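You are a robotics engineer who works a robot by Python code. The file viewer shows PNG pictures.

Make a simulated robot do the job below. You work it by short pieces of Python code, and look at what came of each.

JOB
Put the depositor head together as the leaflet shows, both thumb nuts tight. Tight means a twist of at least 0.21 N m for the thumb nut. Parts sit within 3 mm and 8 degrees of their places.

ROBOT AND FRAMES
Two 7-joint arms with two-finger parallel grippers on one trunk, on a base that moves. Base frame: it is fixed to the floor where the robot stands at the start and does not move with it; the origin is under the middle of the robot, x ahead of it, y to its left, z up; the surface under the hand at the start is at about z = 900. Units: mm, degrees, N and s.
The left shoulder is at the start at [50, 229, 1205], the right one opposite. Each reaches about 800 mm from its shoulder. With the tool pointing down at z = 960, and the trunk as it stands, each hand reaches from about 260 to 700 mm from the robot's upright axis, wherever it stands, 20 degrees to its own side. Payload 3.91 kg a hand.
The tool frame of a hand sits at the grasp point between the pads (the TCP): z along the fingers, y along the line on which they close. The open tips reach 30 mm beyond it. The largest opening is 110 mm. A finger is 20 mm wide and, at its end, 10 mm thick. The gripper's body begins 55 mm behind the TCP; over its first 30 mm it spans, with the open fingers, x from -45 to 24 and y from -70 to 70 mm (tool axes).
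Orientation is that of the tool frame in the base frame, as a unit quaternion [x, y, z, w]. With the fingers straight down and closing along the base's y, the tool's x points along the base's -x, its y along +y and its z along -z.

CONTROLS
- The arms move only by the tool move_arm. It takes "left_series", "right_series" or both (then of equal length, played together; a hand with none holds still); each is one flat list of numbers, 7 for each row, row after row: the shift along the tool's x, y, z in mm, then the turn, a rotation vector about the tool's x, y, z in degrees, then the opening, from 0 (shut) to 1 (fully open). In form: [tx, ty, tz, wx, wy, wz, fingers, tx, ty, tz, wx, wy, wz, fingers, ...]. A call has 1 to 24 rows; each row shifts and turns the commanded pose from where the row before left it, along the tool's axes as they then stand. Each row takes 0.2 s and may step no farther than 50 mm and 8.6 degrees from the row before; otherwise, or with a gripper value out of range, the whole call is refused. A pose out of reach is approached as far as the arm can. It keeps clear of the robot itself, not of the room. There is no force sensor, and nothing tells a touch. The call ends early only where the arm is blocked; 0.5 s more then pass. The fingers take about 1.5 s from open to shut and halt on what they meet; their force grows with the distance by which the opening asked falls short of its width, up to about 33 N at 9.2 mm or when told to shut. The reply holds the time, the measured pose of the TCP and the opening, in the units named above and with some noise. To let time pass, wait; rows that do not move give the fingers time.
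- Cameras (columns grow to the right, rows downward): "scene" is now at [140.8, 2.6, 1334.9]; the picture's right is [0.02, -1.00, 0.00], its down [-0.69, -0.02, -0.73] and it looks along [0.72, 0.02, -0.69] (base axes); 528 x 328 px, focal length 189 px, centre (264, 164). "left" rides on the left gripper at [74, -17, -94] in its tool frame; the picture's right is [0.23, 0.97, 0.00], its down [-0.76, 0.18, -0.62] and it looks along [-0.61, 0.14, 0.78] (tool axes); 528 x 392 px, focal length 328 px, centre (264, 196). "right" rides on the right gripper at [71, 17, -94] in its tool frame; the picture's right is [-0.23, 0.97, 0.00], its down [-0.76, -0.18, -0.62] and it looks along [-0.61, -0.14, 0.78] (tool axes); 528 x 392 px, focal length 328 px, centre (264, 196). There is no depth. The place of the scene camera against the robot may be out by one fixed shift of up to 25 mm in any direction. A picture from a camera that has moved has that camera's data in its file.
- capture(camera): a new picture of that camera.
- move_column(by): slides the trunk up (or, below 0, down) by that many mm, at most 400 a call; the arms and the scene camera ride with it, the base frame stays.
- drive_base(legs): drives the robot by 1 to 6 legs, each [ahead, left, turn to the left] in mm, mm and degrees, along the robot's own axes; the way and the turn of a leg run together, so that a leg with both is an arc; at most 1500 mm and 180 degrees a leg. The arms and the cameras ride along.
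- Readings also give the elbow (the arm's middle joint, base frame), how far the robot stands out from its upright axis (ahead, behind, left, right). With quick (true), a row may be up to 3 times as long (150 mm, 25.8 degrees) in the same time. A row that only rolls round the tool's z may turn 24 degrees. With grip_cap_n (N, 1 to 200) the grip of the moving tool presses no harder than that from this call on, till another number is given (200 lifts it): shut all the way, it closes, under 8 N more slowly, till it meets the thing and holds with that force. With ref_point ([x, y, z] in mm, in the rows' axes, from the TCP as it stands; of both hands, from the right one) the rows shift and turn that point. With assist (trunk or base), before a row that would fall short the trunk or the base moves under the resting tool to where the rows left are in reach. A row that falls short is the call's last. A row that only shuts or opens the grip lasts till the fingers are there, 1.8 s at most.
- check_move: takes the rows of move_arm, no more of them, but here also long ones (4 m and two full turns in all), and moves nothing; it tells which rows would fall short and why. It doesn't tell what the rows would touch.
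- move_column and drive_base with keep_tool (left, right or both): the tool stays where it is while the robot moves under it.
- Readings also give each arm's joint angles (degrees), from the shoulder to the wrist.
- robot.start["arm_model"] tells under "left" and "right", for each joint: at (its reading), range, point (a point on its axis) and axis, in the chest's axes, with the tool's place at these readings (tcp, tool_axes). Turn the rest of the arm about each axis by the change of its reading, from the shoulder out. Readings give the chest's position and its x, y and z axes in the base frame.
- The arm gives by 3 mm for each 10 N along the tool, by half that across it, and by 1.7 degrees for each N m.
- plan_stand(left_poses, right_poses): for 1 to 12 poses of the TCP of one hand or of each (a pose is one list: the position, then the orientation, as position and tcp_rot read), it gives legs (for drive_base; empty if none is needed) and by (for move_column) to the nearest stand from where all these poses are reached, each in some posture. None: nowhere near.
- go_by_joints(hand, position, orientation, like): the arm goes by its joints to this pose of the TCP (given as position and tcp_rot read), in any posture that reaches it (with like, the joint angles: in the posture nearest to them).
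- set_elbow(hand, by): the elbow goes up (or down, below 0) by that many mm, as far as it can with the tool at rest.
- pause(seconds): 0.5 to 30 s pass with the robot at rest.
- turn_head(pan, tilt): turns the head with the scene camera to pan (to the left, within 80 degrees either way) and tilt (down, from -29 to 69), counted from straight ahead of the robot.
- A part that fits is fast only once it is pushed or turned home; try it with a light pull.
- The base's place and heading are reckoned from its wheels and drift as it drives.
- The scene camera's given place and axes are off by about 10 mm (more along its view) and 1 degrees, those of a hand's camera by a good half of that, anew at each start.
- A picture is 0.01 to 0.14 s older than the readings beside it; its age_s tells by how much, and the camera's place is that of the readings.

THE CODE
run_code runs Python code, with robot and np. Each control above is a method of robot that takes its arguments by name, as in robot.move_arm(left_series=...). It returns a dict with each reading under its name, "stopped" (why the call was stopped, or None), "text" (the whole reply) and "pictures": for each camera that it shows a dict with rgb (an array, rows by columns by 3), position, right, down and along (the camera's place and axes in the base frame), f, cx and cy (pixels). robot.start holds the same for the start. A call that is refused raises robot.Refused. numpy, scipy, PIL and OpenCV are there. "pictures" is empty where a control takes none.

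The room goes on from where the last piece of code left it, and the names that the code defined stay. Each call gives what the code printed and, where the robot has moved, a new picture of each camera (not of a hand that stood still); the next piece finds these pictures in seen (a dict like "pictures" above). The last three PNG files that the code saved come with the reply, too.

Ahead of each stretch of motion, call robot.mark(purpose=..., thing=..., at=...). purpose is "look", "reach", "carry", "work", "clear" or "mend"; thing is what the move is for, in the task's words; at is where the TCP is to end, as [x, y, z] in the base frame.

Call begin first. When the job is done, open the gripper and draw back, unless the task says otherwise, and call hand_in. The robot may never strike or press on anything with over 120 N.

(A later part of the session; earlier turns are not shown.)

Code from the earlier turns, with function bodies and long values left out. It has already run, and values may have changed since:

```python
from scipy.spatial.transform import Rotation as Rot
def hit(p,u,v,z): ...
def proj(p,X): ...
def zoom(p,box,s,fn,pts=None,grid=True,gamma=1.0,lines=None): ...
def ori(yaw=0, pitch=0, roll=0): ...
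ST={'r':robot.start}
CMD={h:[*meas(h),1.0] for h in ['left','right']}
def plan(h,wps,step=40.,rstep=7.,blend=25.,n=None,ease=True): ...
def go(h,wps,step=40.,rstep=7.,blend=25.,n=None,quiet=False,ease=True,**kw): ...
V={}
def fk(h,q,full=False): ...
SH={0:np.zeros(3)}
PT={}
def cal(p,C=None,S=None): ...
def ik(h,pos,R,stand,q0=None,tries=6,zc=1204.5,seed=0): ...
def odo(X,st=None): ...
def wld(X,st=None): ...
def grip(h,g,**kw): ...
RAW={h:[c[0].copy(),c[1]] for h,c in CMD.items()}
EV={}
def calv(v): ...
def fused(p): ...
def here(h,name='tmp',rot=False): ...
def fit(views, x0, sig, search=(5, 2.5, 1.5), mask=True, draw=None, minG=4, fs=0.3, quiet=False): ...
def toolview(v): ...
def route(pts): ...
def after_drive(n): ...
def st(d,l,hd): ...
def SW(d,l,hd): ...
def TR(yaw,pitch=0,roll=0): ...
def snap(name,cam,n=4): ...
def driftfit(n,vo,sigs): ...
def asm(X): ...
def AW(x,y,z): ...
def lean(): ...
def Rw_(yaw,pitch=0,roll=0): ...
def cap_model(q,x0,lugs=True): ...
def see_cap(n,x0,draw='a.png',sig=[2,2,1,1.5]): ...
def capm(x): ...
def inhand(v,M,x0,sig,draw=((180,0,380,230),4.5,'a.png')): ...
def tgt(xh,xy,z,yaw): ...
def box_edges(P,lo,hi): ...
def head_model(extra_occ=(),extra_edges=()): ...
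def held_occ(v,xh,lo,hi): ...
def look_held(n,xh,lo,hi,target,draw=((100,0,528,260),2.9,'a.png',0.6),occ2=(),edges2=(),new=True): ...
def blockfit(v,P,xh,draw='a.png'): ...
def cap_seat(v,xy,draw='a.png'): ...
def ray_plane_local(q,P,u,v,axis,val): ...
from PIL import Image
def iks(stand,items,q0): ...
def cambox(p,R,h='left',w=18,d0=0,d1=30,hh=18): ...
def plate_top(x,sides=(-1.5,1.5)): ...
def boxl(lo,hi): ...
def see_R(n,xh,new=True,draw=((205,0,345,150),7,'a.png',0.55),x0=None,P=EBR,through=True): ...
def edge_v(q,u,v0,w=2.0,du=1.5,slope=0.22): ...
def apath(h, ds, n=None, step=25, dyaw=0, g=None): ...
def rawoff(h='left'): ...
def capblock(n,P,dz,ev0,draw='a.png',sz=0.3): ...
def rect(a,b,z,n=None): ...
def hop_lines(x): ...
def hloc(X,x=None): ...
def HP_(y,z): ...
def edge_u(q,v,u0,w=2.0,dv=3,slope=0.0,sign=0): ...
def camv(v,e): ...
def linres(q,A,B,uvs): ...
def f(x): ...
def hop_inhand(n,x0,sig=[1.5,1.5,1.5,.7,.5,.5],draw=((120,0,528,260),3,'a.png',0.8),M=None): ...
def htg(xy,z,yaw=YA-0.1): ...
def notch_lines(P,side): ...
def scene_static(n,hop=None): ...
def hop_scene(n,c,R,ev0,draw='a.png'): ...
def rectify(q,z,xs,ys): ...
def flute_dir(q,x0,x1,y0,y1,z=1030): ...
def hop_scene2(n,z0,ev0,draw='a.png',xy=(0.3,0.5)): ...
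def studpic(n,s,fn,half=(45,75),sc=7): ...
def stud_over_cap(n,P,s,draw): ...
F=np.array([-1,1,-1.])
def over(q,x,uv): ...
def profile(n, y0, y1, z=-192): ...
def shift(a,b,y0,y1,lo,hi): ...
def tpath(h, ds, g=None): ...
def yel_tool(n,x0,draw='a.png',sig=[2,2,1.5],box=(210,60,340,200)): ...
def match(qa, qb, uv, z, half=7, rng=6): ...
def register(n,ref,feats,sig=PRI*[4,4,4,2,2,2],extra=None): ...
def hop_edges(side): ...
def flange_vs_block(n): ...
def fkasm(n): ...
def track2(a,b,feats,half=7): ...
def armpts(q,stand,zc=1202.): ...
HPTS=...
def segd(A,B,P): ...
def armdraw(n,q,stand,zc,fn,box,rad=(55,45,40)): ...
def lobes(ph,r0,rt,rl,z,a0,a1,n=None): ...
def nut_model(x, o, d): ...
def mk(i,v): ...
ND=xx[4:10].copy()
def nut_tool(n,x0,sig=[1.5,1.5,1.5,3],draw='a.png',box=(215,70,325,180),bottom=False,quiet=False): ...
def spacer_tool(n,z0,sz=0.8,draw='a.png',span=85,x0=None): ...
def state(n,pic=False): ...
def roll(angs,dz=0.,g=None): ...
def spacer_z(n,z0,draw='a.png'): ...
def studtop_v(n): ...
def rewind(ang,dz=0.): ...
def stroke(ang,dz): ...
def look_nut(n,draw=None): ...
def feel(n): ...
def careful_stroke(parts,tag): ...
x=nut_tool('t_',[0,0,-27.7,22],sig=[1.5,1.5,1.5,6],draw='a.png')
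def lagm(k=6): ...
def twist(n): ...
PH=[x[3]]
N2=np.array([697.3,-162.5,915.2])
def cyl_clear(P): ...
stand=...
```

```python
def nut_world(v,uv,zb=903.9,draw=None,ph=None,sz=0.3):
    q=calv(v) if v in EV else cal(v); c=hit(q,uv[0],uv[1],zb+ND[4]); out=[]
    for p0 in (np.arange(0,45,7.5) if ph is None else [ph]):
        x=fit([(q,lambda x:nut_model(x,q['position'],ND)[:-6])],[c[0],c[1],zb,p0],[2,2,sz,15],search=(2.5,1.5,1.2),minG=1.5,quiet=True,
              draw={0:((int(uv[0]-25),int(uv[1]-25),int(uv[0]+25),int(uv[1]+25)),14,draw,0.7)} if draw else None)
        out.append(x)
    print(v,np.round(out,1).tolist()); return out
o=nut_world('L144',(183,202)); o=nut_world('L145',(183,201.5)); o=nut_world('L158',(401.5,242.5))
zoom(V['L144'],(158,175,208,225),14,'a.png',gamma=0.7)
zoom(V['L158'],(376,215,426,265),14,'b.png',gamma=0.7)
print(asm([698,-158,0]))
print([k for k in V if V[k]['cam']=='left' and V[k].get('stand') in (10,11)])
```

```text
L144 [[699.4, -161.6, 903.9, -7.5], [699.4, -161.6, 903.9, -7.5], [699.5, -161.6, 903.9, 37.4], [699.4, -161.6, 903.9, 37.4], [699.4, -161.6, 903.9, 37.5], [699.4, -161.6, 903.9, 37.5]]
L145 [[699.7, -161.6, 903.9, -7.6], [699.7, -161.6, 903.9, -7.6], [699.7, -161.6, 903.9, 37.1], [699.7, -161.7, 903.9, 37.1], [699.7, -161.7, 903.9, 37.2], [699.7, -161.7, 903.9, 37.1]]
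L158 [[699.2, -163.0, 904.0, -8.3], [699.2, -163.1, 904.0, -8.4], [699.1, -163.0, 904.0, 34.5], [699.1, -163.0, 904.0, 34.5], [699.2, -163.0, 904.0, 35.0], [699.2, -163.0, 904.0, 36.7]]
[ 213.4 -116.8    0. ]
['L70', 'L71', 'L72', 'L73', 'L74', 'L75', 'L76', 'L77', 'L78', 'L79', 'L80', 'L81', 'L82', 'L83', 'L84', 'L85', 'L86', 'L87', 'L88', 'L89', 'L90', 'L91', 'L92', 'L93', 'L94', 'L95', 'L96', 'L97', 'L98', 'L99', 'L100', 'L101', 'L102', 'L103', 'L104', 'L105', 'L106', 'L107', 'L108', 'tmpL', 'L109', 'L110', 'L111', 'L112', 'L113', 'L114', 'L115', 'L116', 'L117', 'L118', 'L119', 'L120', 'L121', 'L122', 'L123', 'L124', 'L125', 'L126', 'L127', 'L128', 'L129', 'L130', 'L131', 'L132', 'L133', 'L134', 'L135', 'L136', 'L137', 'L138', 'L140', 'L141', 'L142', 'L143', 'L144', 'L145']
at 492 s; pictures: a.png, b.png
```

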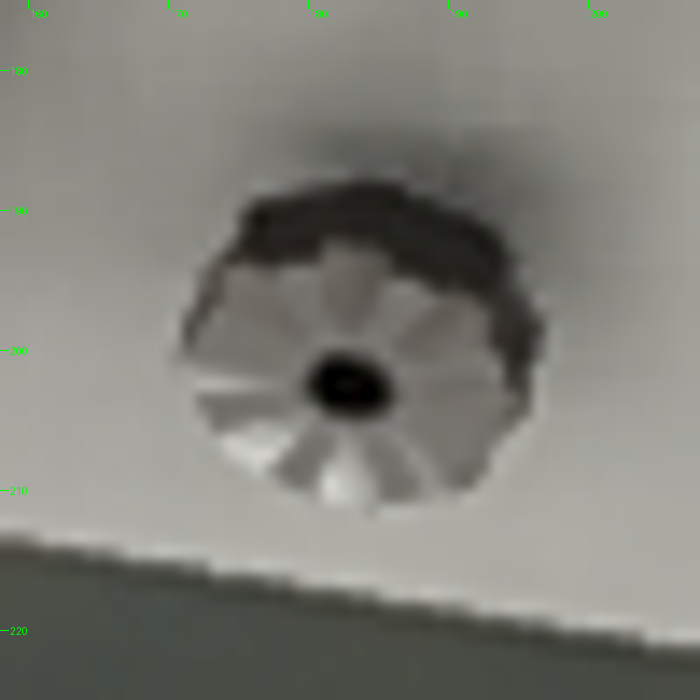

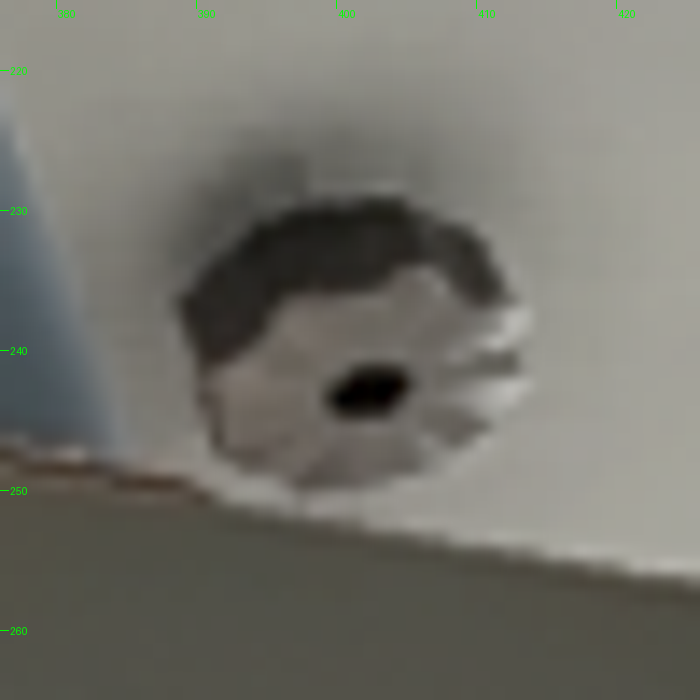

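```python
NUT2=np.array([699.4,-161.8]); PH2=-7.6
q0=np.array(ST['r']['left_joint angles'])
S12=(-301.7,32.8,-30.6); S13=(-302,20,-48)
P=armpts(q0,S12,1207.8); print('now tcp',asm(P[-1]).round(0)); P=armpts(q0,S13,1207.8); print('after turn tcp',asm(P[-1]).round(0),'elbow',asm(P[3]).round(0))
for S,zc in ((S13,1204.),(S13,1240.),((-302,20,-44),1240.)):
    q=q0.copy(); print(S,zc)
    for p,yaw in [(AW(40,-40,1165),20),(AW(120,-80,1150),70),(AW(200,-115,1080),105),(np.r_[NUT2,960],105),(np.r_[NUT2,932],105),(np.r_[NUT2,932],150),(AW(190,-115,1080),170),(AW(100,-110,1140),200),(AW(0,-108,1113),225),(AW(0,-108,1087),100),(AW(0,-108,1087),0),(AW(0,-108,1087),-90)]:
        e,q,el=ik('left',p,ori(yaw),SW(*S),q,tries=1,zc=zc); print('  ',asm(p).round(0),yaw,round(e,1),q.round(0),cyl_clear(armpts(q,S,zc)))
q=cal('L144')
for uv,z in (((136,140),945),((137,205),945),((145,130),900),((146,190),900)):
    print('tray',asm(hit(q,*uv,z)).round(0))
print(route([st(*S13)]))
```

```text
now tcp [   3.  111. 1087.]
after turn tcp [  17.  -44. 1087.] elbow [  19.  250. 1210.]
(-302, 20, -48) 1204.0
   [  40.  -40. 1165.] 20 0.0 [122.  76. -96. 116. -72. 109. -59.] (155, 152, 117)
   [ 120.  -80. 1150.] 70 0.0 [ 120.   67. -103.   97.  -77.  103.  -22.] (136, 145, 108)
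   [ 200. -115. 1080.] 105 0.0 [ 106.   59. -102.   76.  -83.   94.    0.] (88, 106, 82)
   [ 216. -120.  960.] 105 0.0 [ 86.  57. -94.  71. -90.  83.  -2.] (32, 39, 47)
   [ 216. -120.  932.] 105 0.0 [ 81.  56. -92.  70. -91.  80.  -3.] (20, 25, 36)
   [ 216. -120.  932.] 150 0.0 [ 81.  56. -92.  70. -91.  80.  42.] (20, 25, 36)
   [ 190. -115. 1080.] 170 0.0 [104.  60. -99.  79. -84.  95.  67.] (87, 103, 81)
   [ 100. -110. 1140.] 200 0.0 [ 119.   63. -104.   98.  -76.  100.  113.] (129, 141, 105)
   [   0. -108. 1113.] 225 0.0 [ 136.   62. -124.  120.  -69.   87.  154.] (165, 152, 124)
   [   0. -108. 1087.] 100 0.0 [110.  67. -99. 121. -78.  94.  33.] (116, 108, 97)
   [   0. -108. 1087.] 0 0.0 [103.  67. -90. 121. -80.  97. -66.] (104, 99, 90)
   [   0. -108. 1087.] -90 0.0 [  83.   65.  -68.  121.  -84.  106. -155.] (70, 70, 68)
(-302, 20, -48) 1240.0
   [  40.  -40. 1165.] 20 0.0 [114.  79. -93. 119. -76. 105. -59.] (173, 164, 139)
   [ 120.  -80. 1150.] 70 0.0 [ 113.   69. -101.   99.  -80.  100.  -21.] (153, 157, 131)
   [ 200. -115. 1080.] 105 0.0 [100.  60. -99.  77. -85.  90.   1.] (105, 120, 105)
   [ 216. -120.  960.] 105 0.0 [ 80.  56. -91.  69. -92.  79.  -3.] (44, 51, 60)
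   [ 216. -120.  932.] 105 0.0 [ 76.  55. -90.  67. -93.  77.  -3.] (30, 35, 46)
   [ 216. -120.  932.] 150 0.0 [ 76.  55. -90.  67. -93.  77.  42.] (30, 35, 46)
   [ 190. -115. 1080.] 170 0.0 [ 94.  61. -90.  80. -89.  93.  68.] (94, 109, 98)
   [ 100. -110. 1140.] 200 0.0 [ 112.   65. -102.  101.  -79.   96.  114.] (145, 154, 127)
   [   0. -108. 1113.] 225 0.0 [ 134.   62. -129.  122.  -73.   81.  155.] (191, 155, 152)
   [   0. -108. 1087.] 100 0.0 [103.  67. -97. 122. -83.  91.  33.] (130, 119, 118)
   [   0. -108. 1087.] 0 0.0 [ 79.  66. -70. 122. -88. 101. -66.] (91, 89, 93)
   [   0. -108. 1087.] -90 0.0 [ 101.   67.  -95.  122.  -84.   92. -157.] (127, 117, 117)
(-302, 20, -44) 1240.0
   [  40.  -40. 1165.] 20 0.0 [116.  72. -97. 116. -75. 102. -60.] (187, 173, 153)
   [ 120.  -80. 1150.] 70 0.0 [ 113.   62. -103.   96.  -79.   97.  -23.] (164, 165, 142)
   [ 200. -115. 1080.] 105 0.0 [ 100.   52. -100.   73.  -84.   89.   -1.] (107, 122, 110)
   [ 216. -120.  960.] 105 0.0 [ 82.  48. -93.  64. -91.  79.  -5.] (41, 48, 57)
   [ 216. -120.  932.] 105 0.0 [ 78.  47. -91.  62. -92.  77.  -5.] (25, 31, 41)
   [ 216. -120.  932.] 150 0.0 [ 78.  47. -91.  62. -92.  77.  40.] (25, 31, 41)
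   [ 190. -115. 1080.] 170 0.0 [ 97.  53. -96.  76. -86.  91.  67.] (103, 117, 107)
   [ 100. -110. 1140.] 200 0.0 [ 112.   58. -104.   97.  -78.   94.  112.] (155, 161, 138)
   [   0. -108. 1113.] 225 0.0 [ 134.   54. -131.  118.  -69.   76.  152.] (212, 155, 168)
   [   0. -108. 1087.] 100 0.0 [ 104.   61. -100.  119.  -82.   89.   32.] (138, 125, 128)
   [   0. -108. 1087.] 0 0.0 [ 84.  60. -76. 119. -88.  99. -67.] (98, 94, 102)
   [   0. -108. 1087.] -90 0.0 [ 102.   61.  -97.  119.  -83.   90. -158.] (134, 122, 126)
tray [ 118. -168.  945.]
tray [ 204. -167.  945.]
tray [ 132. -171.  900.]
tray [ 218. -169.  900.]
[[7.951520716445669, -10.123502022371484, -17.41959323119457]]
at 492 s; pictures: none, as the robot has not moved
```

```python
p0,R0,_=CMD['left']
robot.mark(purpose='clear',thing='left thumb nut',at=(p0+[0,0,82]).round(0).tolist())
grip('left',0.327)
go('left',[(p0+[0,0,35],R0,0.327),(p0+[0,0,82],Rot.from_euler('z',20,degrees=True)*R0,0.35)],step=30,blend=10)
snap('L171','left',5); snap('S65','scene',5)
zoom(V['L171'],(130,0,430,220),4,'a.png',gamma=0.7)
zoom(V['S65'],(150,60,370,230),5,'b.png',gamma=0.8)
print(fkasm('L171'))
```

```text
gap 36.0 t 492.2
left at [ 524.7  143.3 1171.2] err [-1.4  1.2  2.2] rot err [-0.  -0.1 -1.6] gap 38.3 J [100.1, 74.8, -69.5, 119.8, -71.4, 114.2, -116.8] elb [524.3, 414.1, 1230.0] t 494.0
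[   0.4  109.9 1170.8]
at 494 s; pictures: scene, left, a.png, b.png
```

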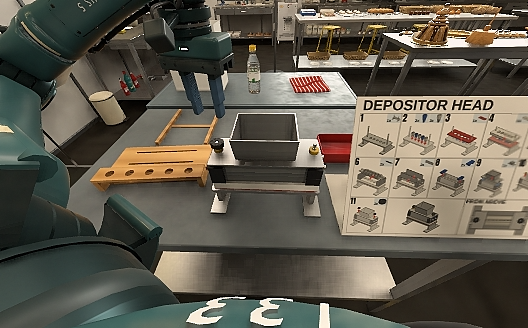

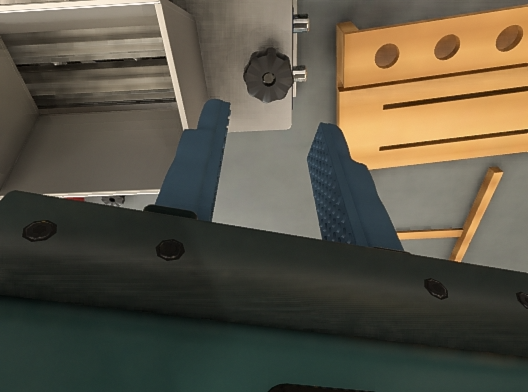

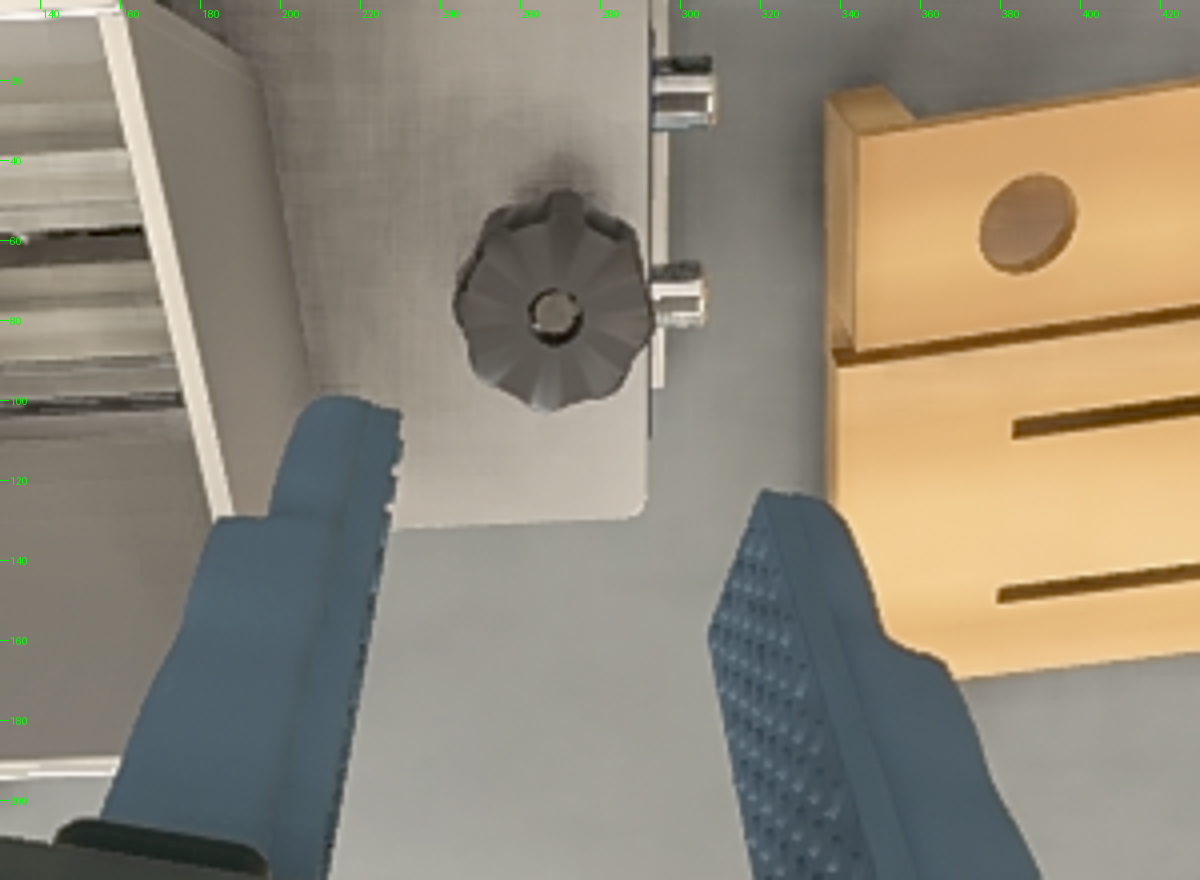

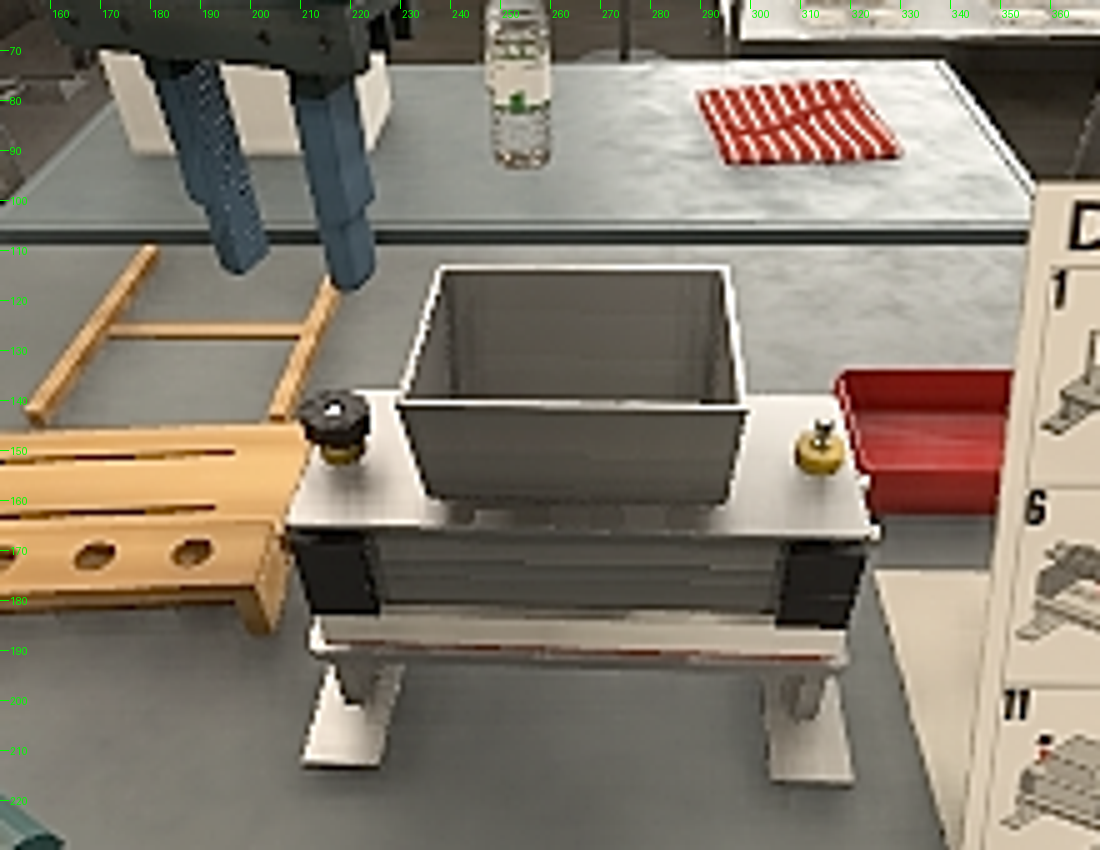

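```python
robot.mark(purpose='reach',thing='second thumb nut',at=odo(np.r_[NUT2,932]).round(0).tolist())
r=robot.drive_base(legs=route([st(-302,20,-48)])); print(r['stopped']); ST['r']=r; after_drive(13)
r=robot.turn_head(pan=47,tilt=44); ST['r']=r
snap('S66','scene',6); snap('L172','left',5)
zoom(V['S66'],(150,60,420,250),4.5,'a.png',gamma=0.8)
zoom(V['L172'],(0,0,528,260),2.5,'b.png',gamma=0.7)
for v in('S66','L172'):
    print(v,{k:proj(cal(v),PT[k]).round(1).tolist() for k in('leafTL','leafBL','sRtop','sLtop','rkA','rkB','rkC','fLl','fLr','fRl','fRr')})
print(fkasm('L172'),ST['r']['robot x, y, heading'])
```

```text
None
S66 {'leafTL': [331.0, 94.2], 'leafBL': [323.8, 229.4], 'sRtop': [294.3, 142.0], 'sLtop': [197.1, 143.9], 'rkA': [183.6, 179.4], 'rkB': [65.6, 189.3], 'rkC': [196.5, 146.8], 'fLl': [194.2, 214.7], 'fLr': [209.9, 214.4], 'fRl': [288.4, 212.8], 'fRr': [304.2, 212.4]}
L172 {'leafTL': [50.6, 258.3], 'leafBL': [69.5, -92.8], 'sRtop': [174.3, 86.0], 'sLtop': [569.6, -71.8], 'rkA': [556.2, -103.4], 'rkB': [1277.6, -474.7], 'rkC': [527.2, 92.7], 'fLl': [475.0, -230.5], 'fLr': [416.0, -199.8], 'fRl': [176.6, -73.7], 'fRr': [137.7, -52.6]}
[  15.5  -49.2 1170.3] [49.9, 134.0, -63.0]
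at 497 s; pictures: scene, right, left, a.png, b.png
```

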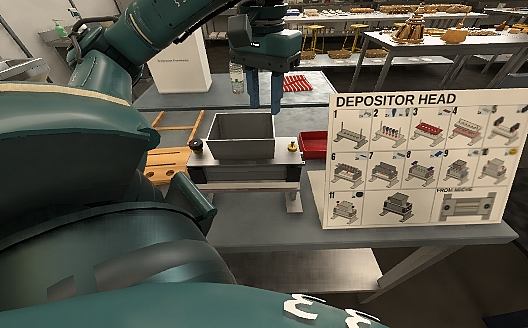

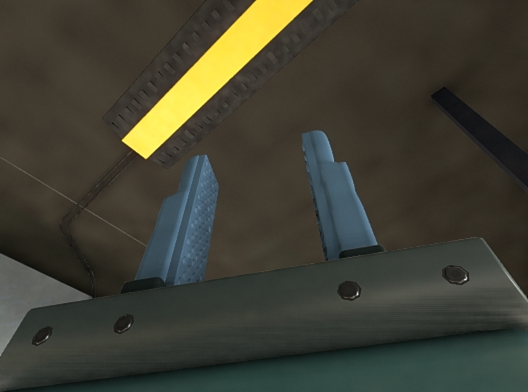

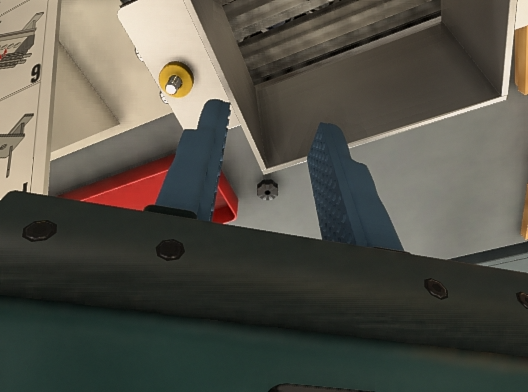

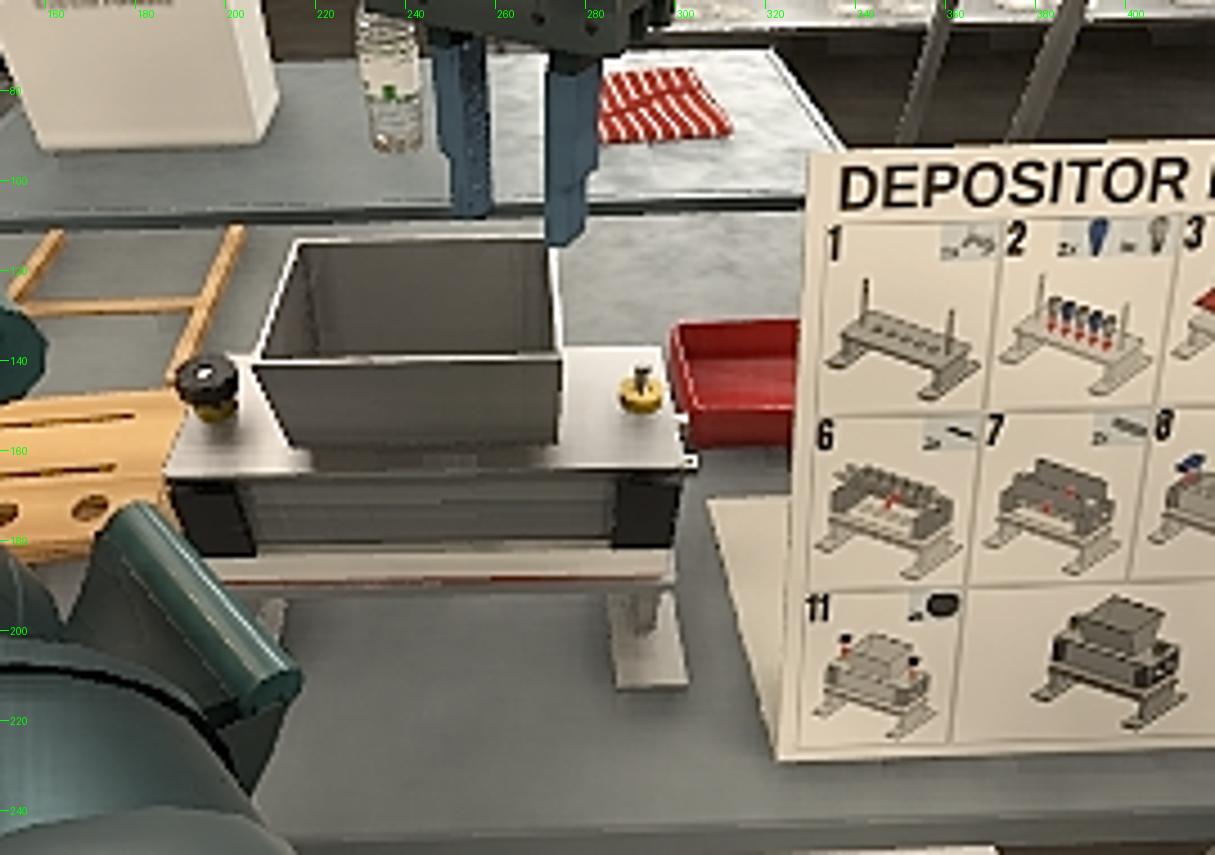

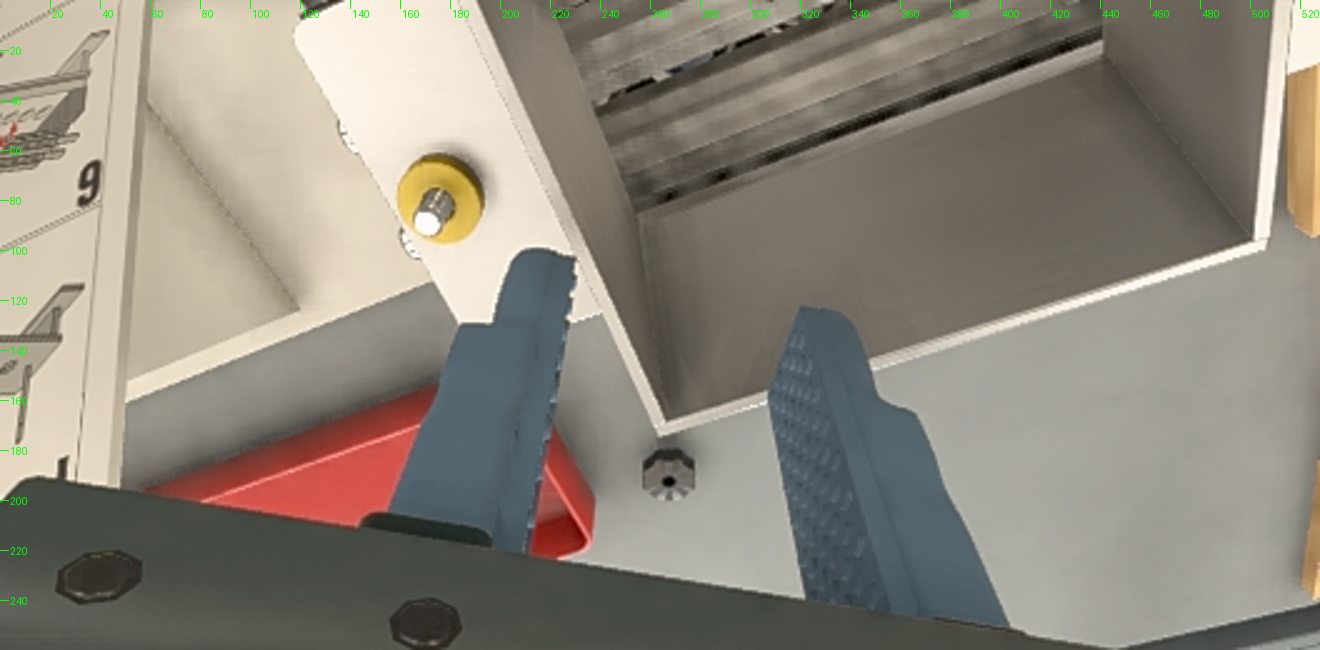

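```python
PT['nut2']=np.r_[NUT2,915.2]
print(asm(PT['sRtop']),SH[11],SH[12])
driftfit(13,{'S66':{'leafTL':(329.3,94.0),'leafBL':(322.7,228.7),'sRtop':(292.7,141.8),'fRl':(287,212.6),'fRr':(303,212.2)},'L172':{'sRtop':(170.6,88.3),'nut2':(267.3,192.3)}},(0.6,0.6))
o=nut_world('L172',(267.3,192.3),ph=-7.6,draw='a.png')
q=cal('L172'); print('FK-frame stud',asm(hit(q,170.6,88.3,1068.4)),'nut',hit(q,267.3,192.3,915.2))
print(ST['r']['left_joint angles'],lean(),fkasm('L172'))
R=Rot.from_euler('z',SH[13][2],degrees=True)*CMD['left'][1]; print('world yaw',np.degrees(np.arctan2(*(-R.apply([1,0,0]))[1::-1])))
```

```text
[   0.1 -107.1 1068.4] [ 17.8 -37.    4.7] [ 18.6 -37.8   4. ]
[ 18.18 -34.82   4.43   2.39   0.27  -0.24   0.02   0.38   0.23   0.15  -0.04  -0.     0.     0.01   0.  ] 
res [ 0.4  0.2 -0.5  0.5  0.6 -0.2  0.4 -0.3 -0.1 -0.3  1.2  0.1 -0.1  0.1  1.3  0.8  0.1 -0.1  0.3  0.1  0.3 -0.1 -0.   0.   0.2  0. ]
stand [-304.2   14.9] -48.0676717825052
L172 [[700.4, -162.2, 903.9, -7.6]]
FK-frame stud [   0.1 -107.4 1068.4] nut [ 699.1 -162.2  915.2]
[100.1, 74.8, -69.5, 119.8, -71.5, 114.2, -116.8] ([0.0, 0.0], 1205.3) [  14.6  -46.4 1170.3]
world yaw -44.85329064748941
at 497 s; pictures: a.png
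```

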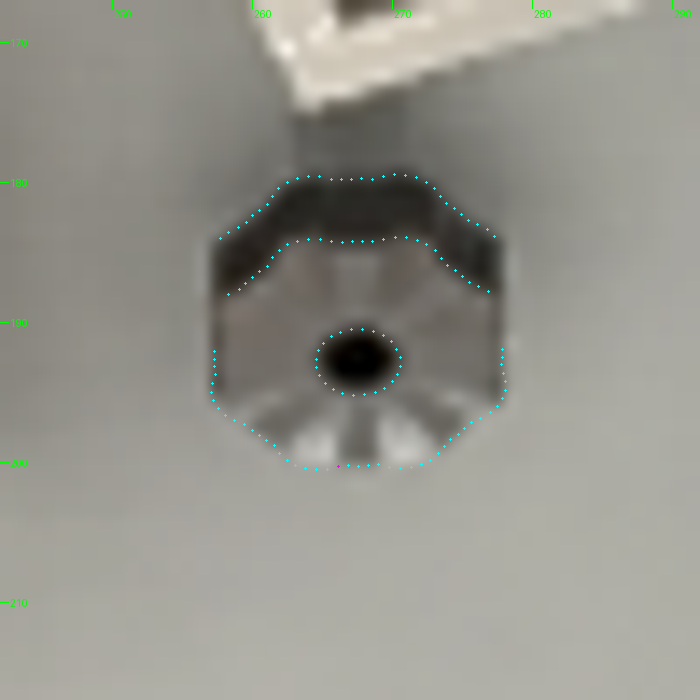

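```python
NUT2=np.array([699.4,-162.1]); YG=PH2+22.5+90
robot.mark(purpose='reach',thing='second thumb nut',at=odo(np.r_[NUT2,932]).round(0).tolist())
wps=[(odo(AW(135,-88,1165)),Rw_(15),0.35),(odo(np.r_[NUT2,1085]),Rw_(75),0.35),(odo(np.r_[NUT2,985]),Rw_(YG),0.35)]
rows=plan('left',wps,step=35,rstep=8.0,blend=30); print(len(rows),np.max([np.linalg.norm(r[3:6]) for r in rows]))
go('left',wps,step=35,rstep=8.0,blend=30)
snap('L173','left',5)
def clr(S=(-304.2,14.9,-48.07)):
    return cyl_clear(armpts(np.array(ST['r']['left_joint angles']),S,ST['r']['chest position'][2]))
print(clr(),lean())
a,R=fused('L173'); loc=F*R.inv().apply(odo(np.r_[NUT2,903.9])-a); print('expected',loc)
x=nut_tool('L173',[*loc,22.5],sig=[3,3,1.0,5],box=(215,45,325,155))
```

```text
20 7.902630995033956
left at [ 672.  -138.9  984.6] err [ 0.6  1.1 -0.4] rot err [-0.1  0.1  0.2] gap 38.3 J [84.4, 57.5, -87.0, 71.4, -92.3, 87.5, -2.6] elb [583.3, 147.2, 1188.0] t 501.3
(30, 42, 45) ([0.0, 0.0], 1205.1)
expected [ -0.5   0.5 -80.7]
fit [  0.37   0.79 -80.23  21.75] +- [0.12 0.05 0.31 0.39] [(125, 0.11)]
at 501 s; pictures: scene, left, a.png
```

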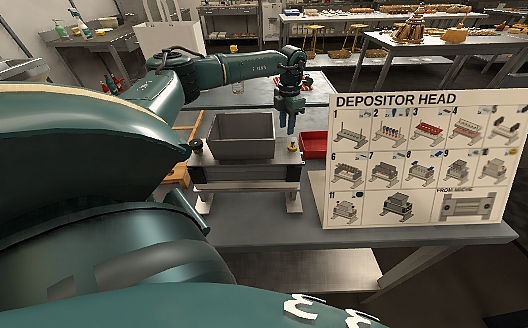

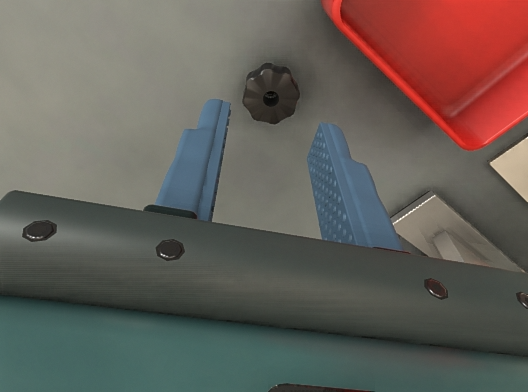

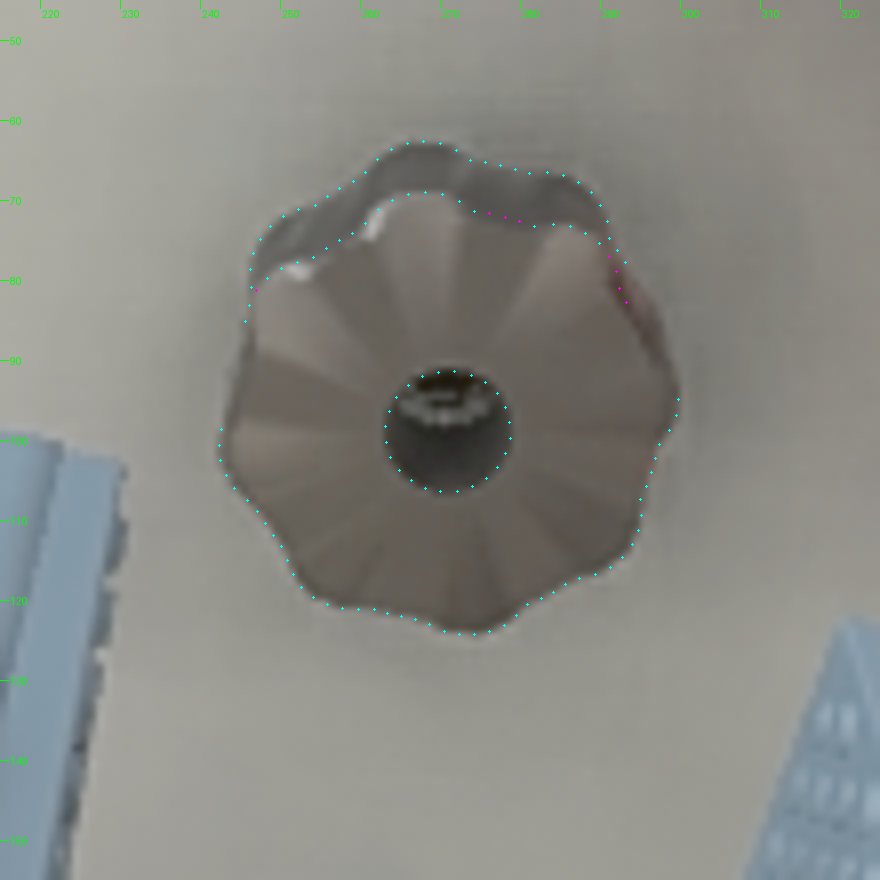

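```python
S13=(-304.2,14.9,-48.07)
q=np.array(ST['r']['left_joint angles']); P=armpts(q,S13,1205.1); print(asm(P).round(0))
def stepq(q,dp,n=10):
    q=q.copy()
    for i in range(n):
        a,b=fk('left',q); J=[]
        for k in range(7):
            d=np.zeros(7); d[k]=.01; a2,b2=fk('left',q+d); J.append(np.r_[a2-a,(b2*b.inv()).as_rotvec()*200]/.01)
        q+=np.linalg.pinv(np.array(J).T)@np.r_[np.array(dp)/n,0,0,0]
    return q
q2=stepq(q,[0,0,-52]); P2=armpts(q2,S13,1205.1); print(q2.round(0),cyl_clear(P2),asm(P2[3]).round(0))
print(asm(HPTS).min(0),asm(HPTS).max(0))
snap('S67','scene',6); s=cal('S67')
def circ(c,r,n=40):
    d=c-s['position']; d/=np.linalg.norm(d); u=np.cross(d,[0,0,1]); u/=np.linalg.norm(u); w=np.cross(d,u); t=np.linspace(0,2*np.pi,n); return c+r*(np.outer(np.cos(t),u)+np.outer(np.sin(t),w))
zoom(s,(60,20,340,200),4.5,'a.png',gamma=0.6,pts=P[2:],lines=[circ(P[3],68),circ(P[5],38)])
```

```text
[[-302.   51. 1205.]
 [-254.   94. 1205.]
 [-163.  111. 1200.]
 [  54.  130. 1188.]
 [ 117.   55. 1183.]
 [ 215. -124. 1174.]
 [ 215. -123. 1119.]
 [ 215. -123.  984.]]
[ 79.  56. -88.  69. -93.  81.  -3.] (14, 20, 30) [  53.  125. 1170.]
[ -52.  -107.1 1074.4] [  52.   108.3 1114.5]
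at 501 s; pictures: a.png
```

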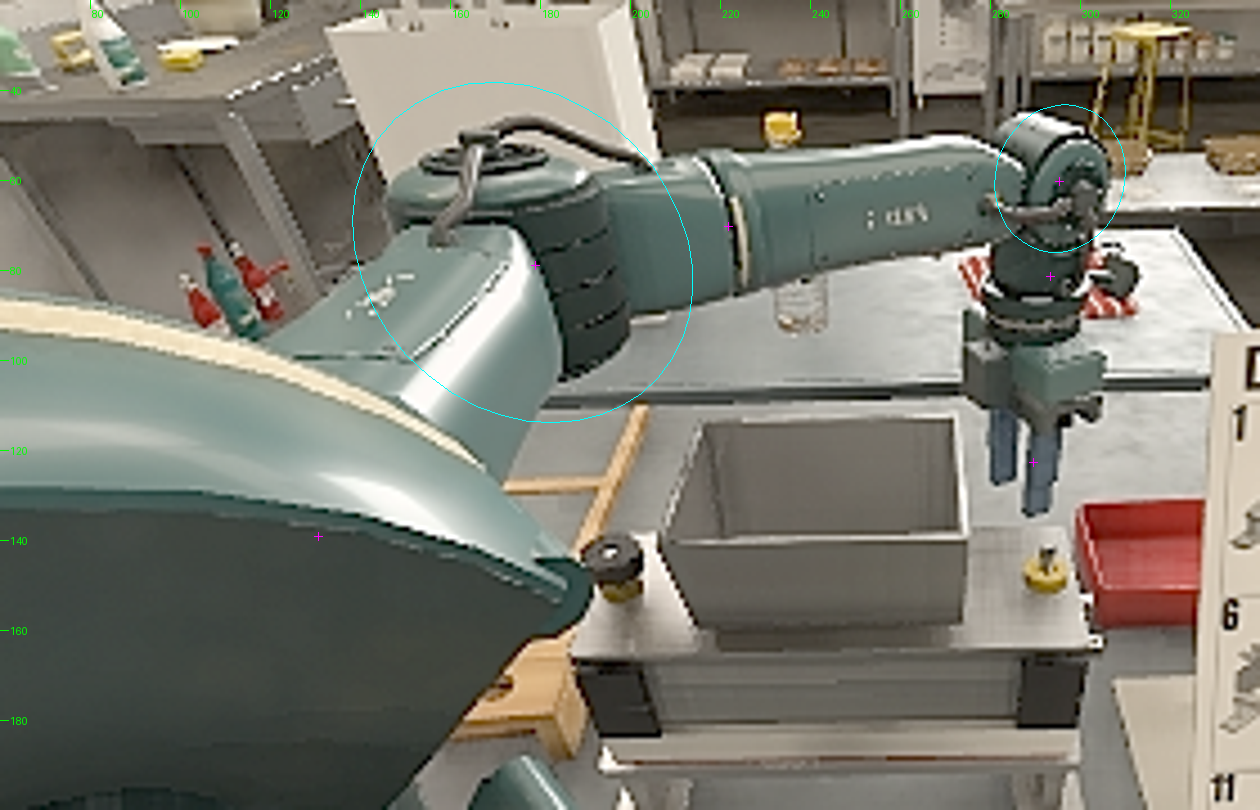

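```python
here('left','t_',rot=False)
p0,R0,_=CMD['left']
d=np.array([-0.37,0.79,51.3])
go('left',[(p0+R0.apply(d),Rot.from_euler('z',-0.6,degrees=True)*R0,0.35)],step=20)
snap('L174','left',5); print(clr(),lean(),fkasm('L174'))
x=nut_tool('L174',[0,0,-28.9,22.3],sig=[2,2,1.0,5])
```

```text
left at [ 671.2 -138.3  932.4] err [ 0.1  0.8 -0.9] rot err [-0.  -0.   0.3] gap 38.3 J [79.0, 56.3, -87.9, 69.6, -93.3, 81.3, -3.7] elb [583.6, 140.7, 1170.0] t 502.4
(14, 20, 30) ([0.0, 0.0], 1205.1) [ 214.7 -119.1  932.9]
fit [  0.42   0.2  -29.34  22.4 ] +- [0.12 0.04 0.22 0.38] [(113, 0.19)]
at 502 s; pictures: scene, left, a.png
```

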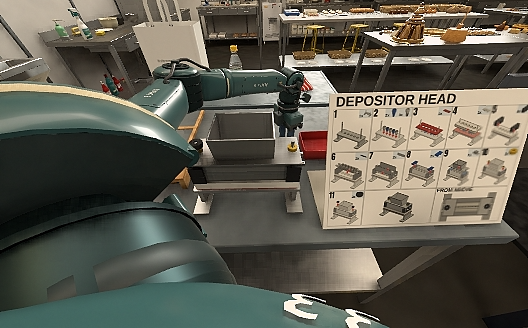

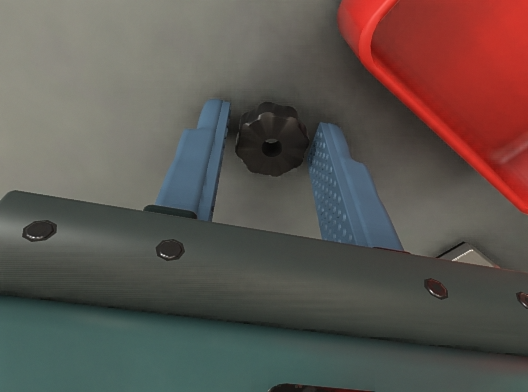

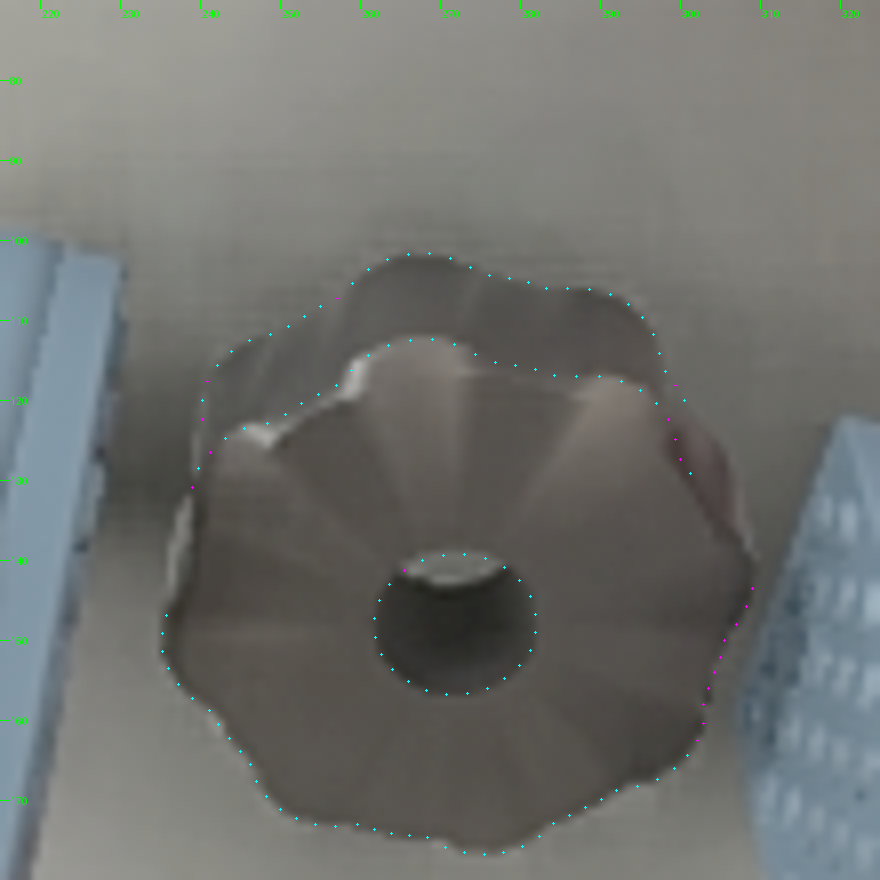

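```python
grip('left',0)
snap('L175','left',5)
nt=nut_tool('L175',[0.3,0,-29.2,22.3],sig=[2,2,1.0,5]); print(nt)
print('first nut in hand', nut_tool('L158',[0,0,-28.7,22.3],sig=[2,2,1.0,5],draw=None))
# leaflet and gripper clearances at the right stud
print({k:asm(PT[k]).round(1).tolist() for k in('leafTL','leafTR','leafBL','leafBR')})
for v in ['L159','L160','L161','L162','L163','L164','L165','L166','L167','L168','T0','T2']:
    print(v,asm(wld(fused(V[v])[0],12)).round(1),nut_tool(v,[0,0,-28.3,22.3],sig=[2,2,1.0,8],draw=None,quiet=True).round(2),[(float(a),float(b)) for a,b in studtop_v(v) if b>8])
```

```text
gap 27.0 t 502.9
fit [  0.51   0.04 -29.23  22.92] +- [0.12 0.06 0.24 0.43] [(94, 0.2)]
[  0.5   0.  -29.2  22.9]
fit [ -0.22  -0.02 -28.61  21.89] +- [0.14 0.06 0.26 0.51] [(75, 0.19)]
first nut in hand [ -0.2  -0.  -28.6  21.9]
{'leafTL': [31.8, -175.5, 1161.3], 'leafTR': [29.4, -591.0, 1165.0], 'leafBL': [-122.4, -176.6, 902.1], 'leafBR': [-114.1, -598.7, 902.5]}
L159 [   1.5  109.  1104.3] [ -0.3  -0.  -28.4  21.7] [(142.2, 35.7), (156.2, 35.2)]
L160 [   1.6  109.  1097.8] [ -0.2  -0.  -28.6  21.4] [(140.8, 45.6), (142.3, 39.4), (156.2, 33.9)]
L161 [   0.7  109.7 1096.4] [ -0.3  -0.1 -28.5  22.1] [(141.9, 9.7), (156.2, 34.2)]
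L162 [  -0.   108.7 1092.8] [ -0.4   0.  -28.6  21.7] [(145.0, 10.8)]
L163 [   1.2  110.4 1093.4] [ -0.2   0.  -28.8  22. ] [(139.4, 14.7), (143.0, 14.1), (145.1, 34.0), (156.1, 28.0)]
L164 [   2.5  108.8 1092.4] [ -0.2  -0.  -28.7  21.8] [(139.4, 33.2), (143.8, 20.9), (146.1, 90.0), (156.1, 32.6)]
L165 [   1.3  109.2 1091.9] [  1.4  -0.1 -28.1  21.8] [(141.9, 138.6), (143.4, 37.0), (149.9, 67.4)]
L166 [   1.2  109.8 1092. ] [  1.3   0.1 -27.9  22.4] [(139.8, 8.8), (141.9, 146.7), (143.4, 33.1), (148.1, 24.7), (150.1, 78.0)]
L167 [   1.4  109.8 1091.1] [  1.2  -0.1 -27.7  22.4] [(141.9, 148.4), (143.4, 12.9), (146.0, 11.4), (149.6, 11.6), (151.1, 131.4)]
L168 [   0.3  109.7 1089.3] [  1.2   0.  -28.   22.2] [(141.9, 145.7), (143.4, 14.7), (150.6, 11.7), (152.3, 125.1)]
T0 [   1.5  109.3 1086.9] [  0.2   0.1 -26.9  21.8] [(140.9, 17.1), (142.1, 25.6), (149.0, 8.7), (151.0, 8.6), (154.1, 42.7)]
T2 [   1.7  109.3 1087. ] [ -0.3  -0.  -26.7  25.2] [(139.9, 17.5), (141.3, 16.0), (149.0, 8.5), (151.5, 12.5), (153.4, 41.8)]
at 503 s; pictures: scene, left, a.png
```

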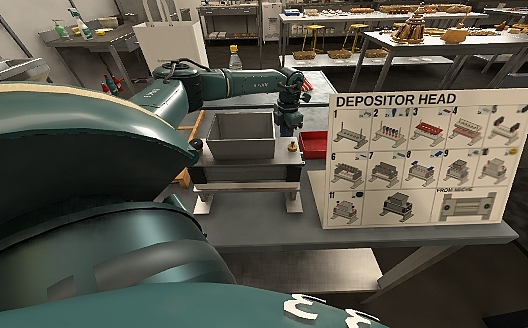

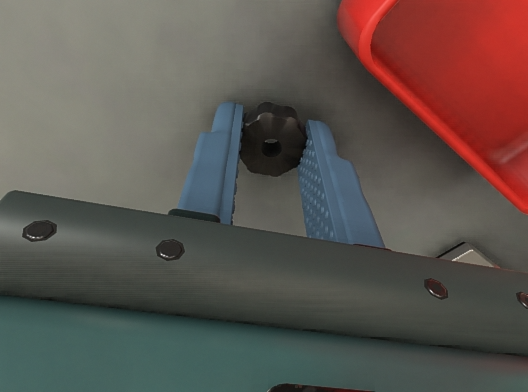

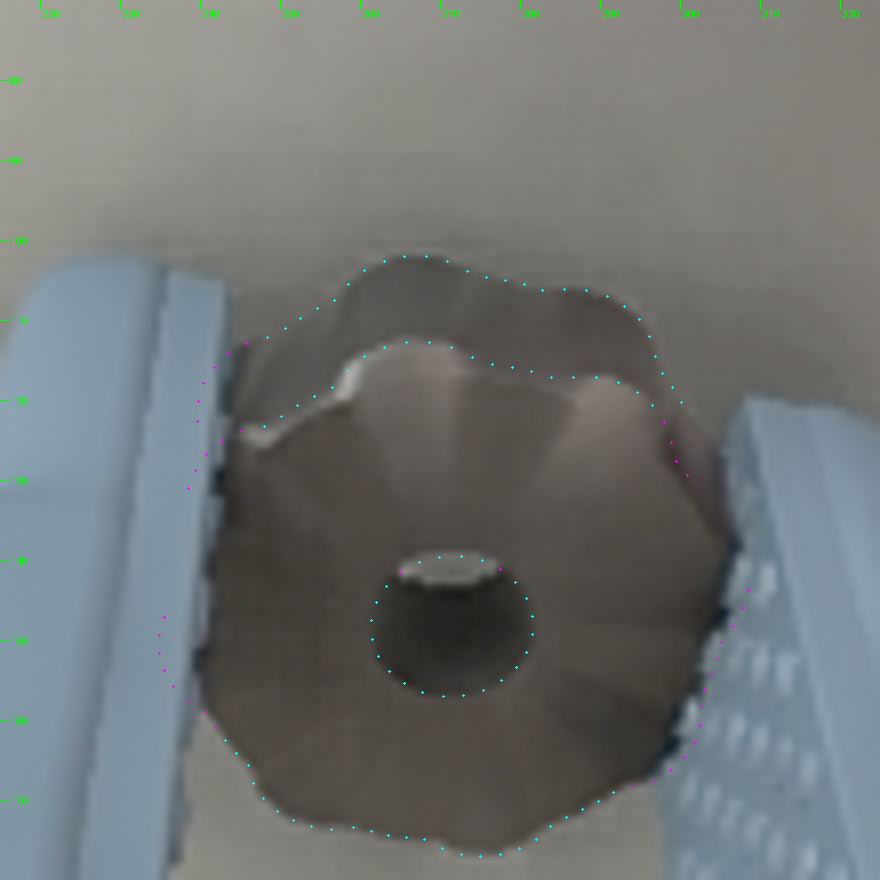

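```python
def handpose(v):
    a,R=fused(V[v]); s=V[v]['stand']; return wld(a,s),Rot.from_euler('z',SH[s][2],degrees=True)*R
def boxl(x0,x1,y0,y1,z): return np.array([[x0,y0,z],[x1,y0,z],[x1,y1,z],[x0,y1,z],[x0,y0,z]],float)
def circl(r,z): t=np.linspace(0,2*np.pi,49); return np.c_[r*np.cos(t),r*np.sin(t),np.full(49,z)]
ims=[]
for sv,lv in (('S63','L158'),('S64','T2'),('S65','L171'),('S66','L172'),('S67','L173'),('S62','L155')):
    p,R=handpose(lv); s=calv(sv) if sv in EV else cal(sv); c=proj(s,p+[0,0,70]); box=(int(c[0]-50),int(c[1]-50),int(c[0]+50),int(c[1]+50))
    zoom(s,box,5,'t.png',gamma=0.55,grid=False,pts=[p,p+R.apply([74,-17,-94])],lines=[p+R.apply(circl(70,-55)),p+R.apply(boxl(-45,24,-55,55,-55))]); ims.append(Image.open('t.png').copy())
    print(sv,np.degrees(np.arctan2(*(-R.apply([1,0,0]))[1::-1])).round(0))
W=Image.new('RGB',(1500,1000))
for i,im in enumerate(ims): W.paste(im,((i%3)*500,(i//3)*500))
W.save('a.png')
qt=toolview('L175')
for uv in((8,191),(0,205),(528,272)): print(uv,hit(qt,*uv,-55.))
print([k for k in V if V[k]['cam']=='right'][-30:])
```

```text
S63 -107.0
S64 -46.0
S65 -27.0
S66 -45.0
S67 105.0
S62 112.0
(8, 191) [ 22.9 -54.8 -55. ]
(0, 205) [ 19.1 -57.  -55. ]
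(528, 272) [ 23.9  50.5 -55. ]
['R37', 'R38', 'R39', 'R40', 'R41', 'R42', 'R43', 'R44', 'R45', 'R46', 'R47', 'R48', 'R49', 'R50', 'R51', 'R52', 'R53', 'R54', 'R55', 'R56', 'R57', 'R58', 'R59', 'R60', 'R61', 'R62', 'R63', 'R64', 'R65', 'R66']
at 503 s; pictures: t.png, a.png
```

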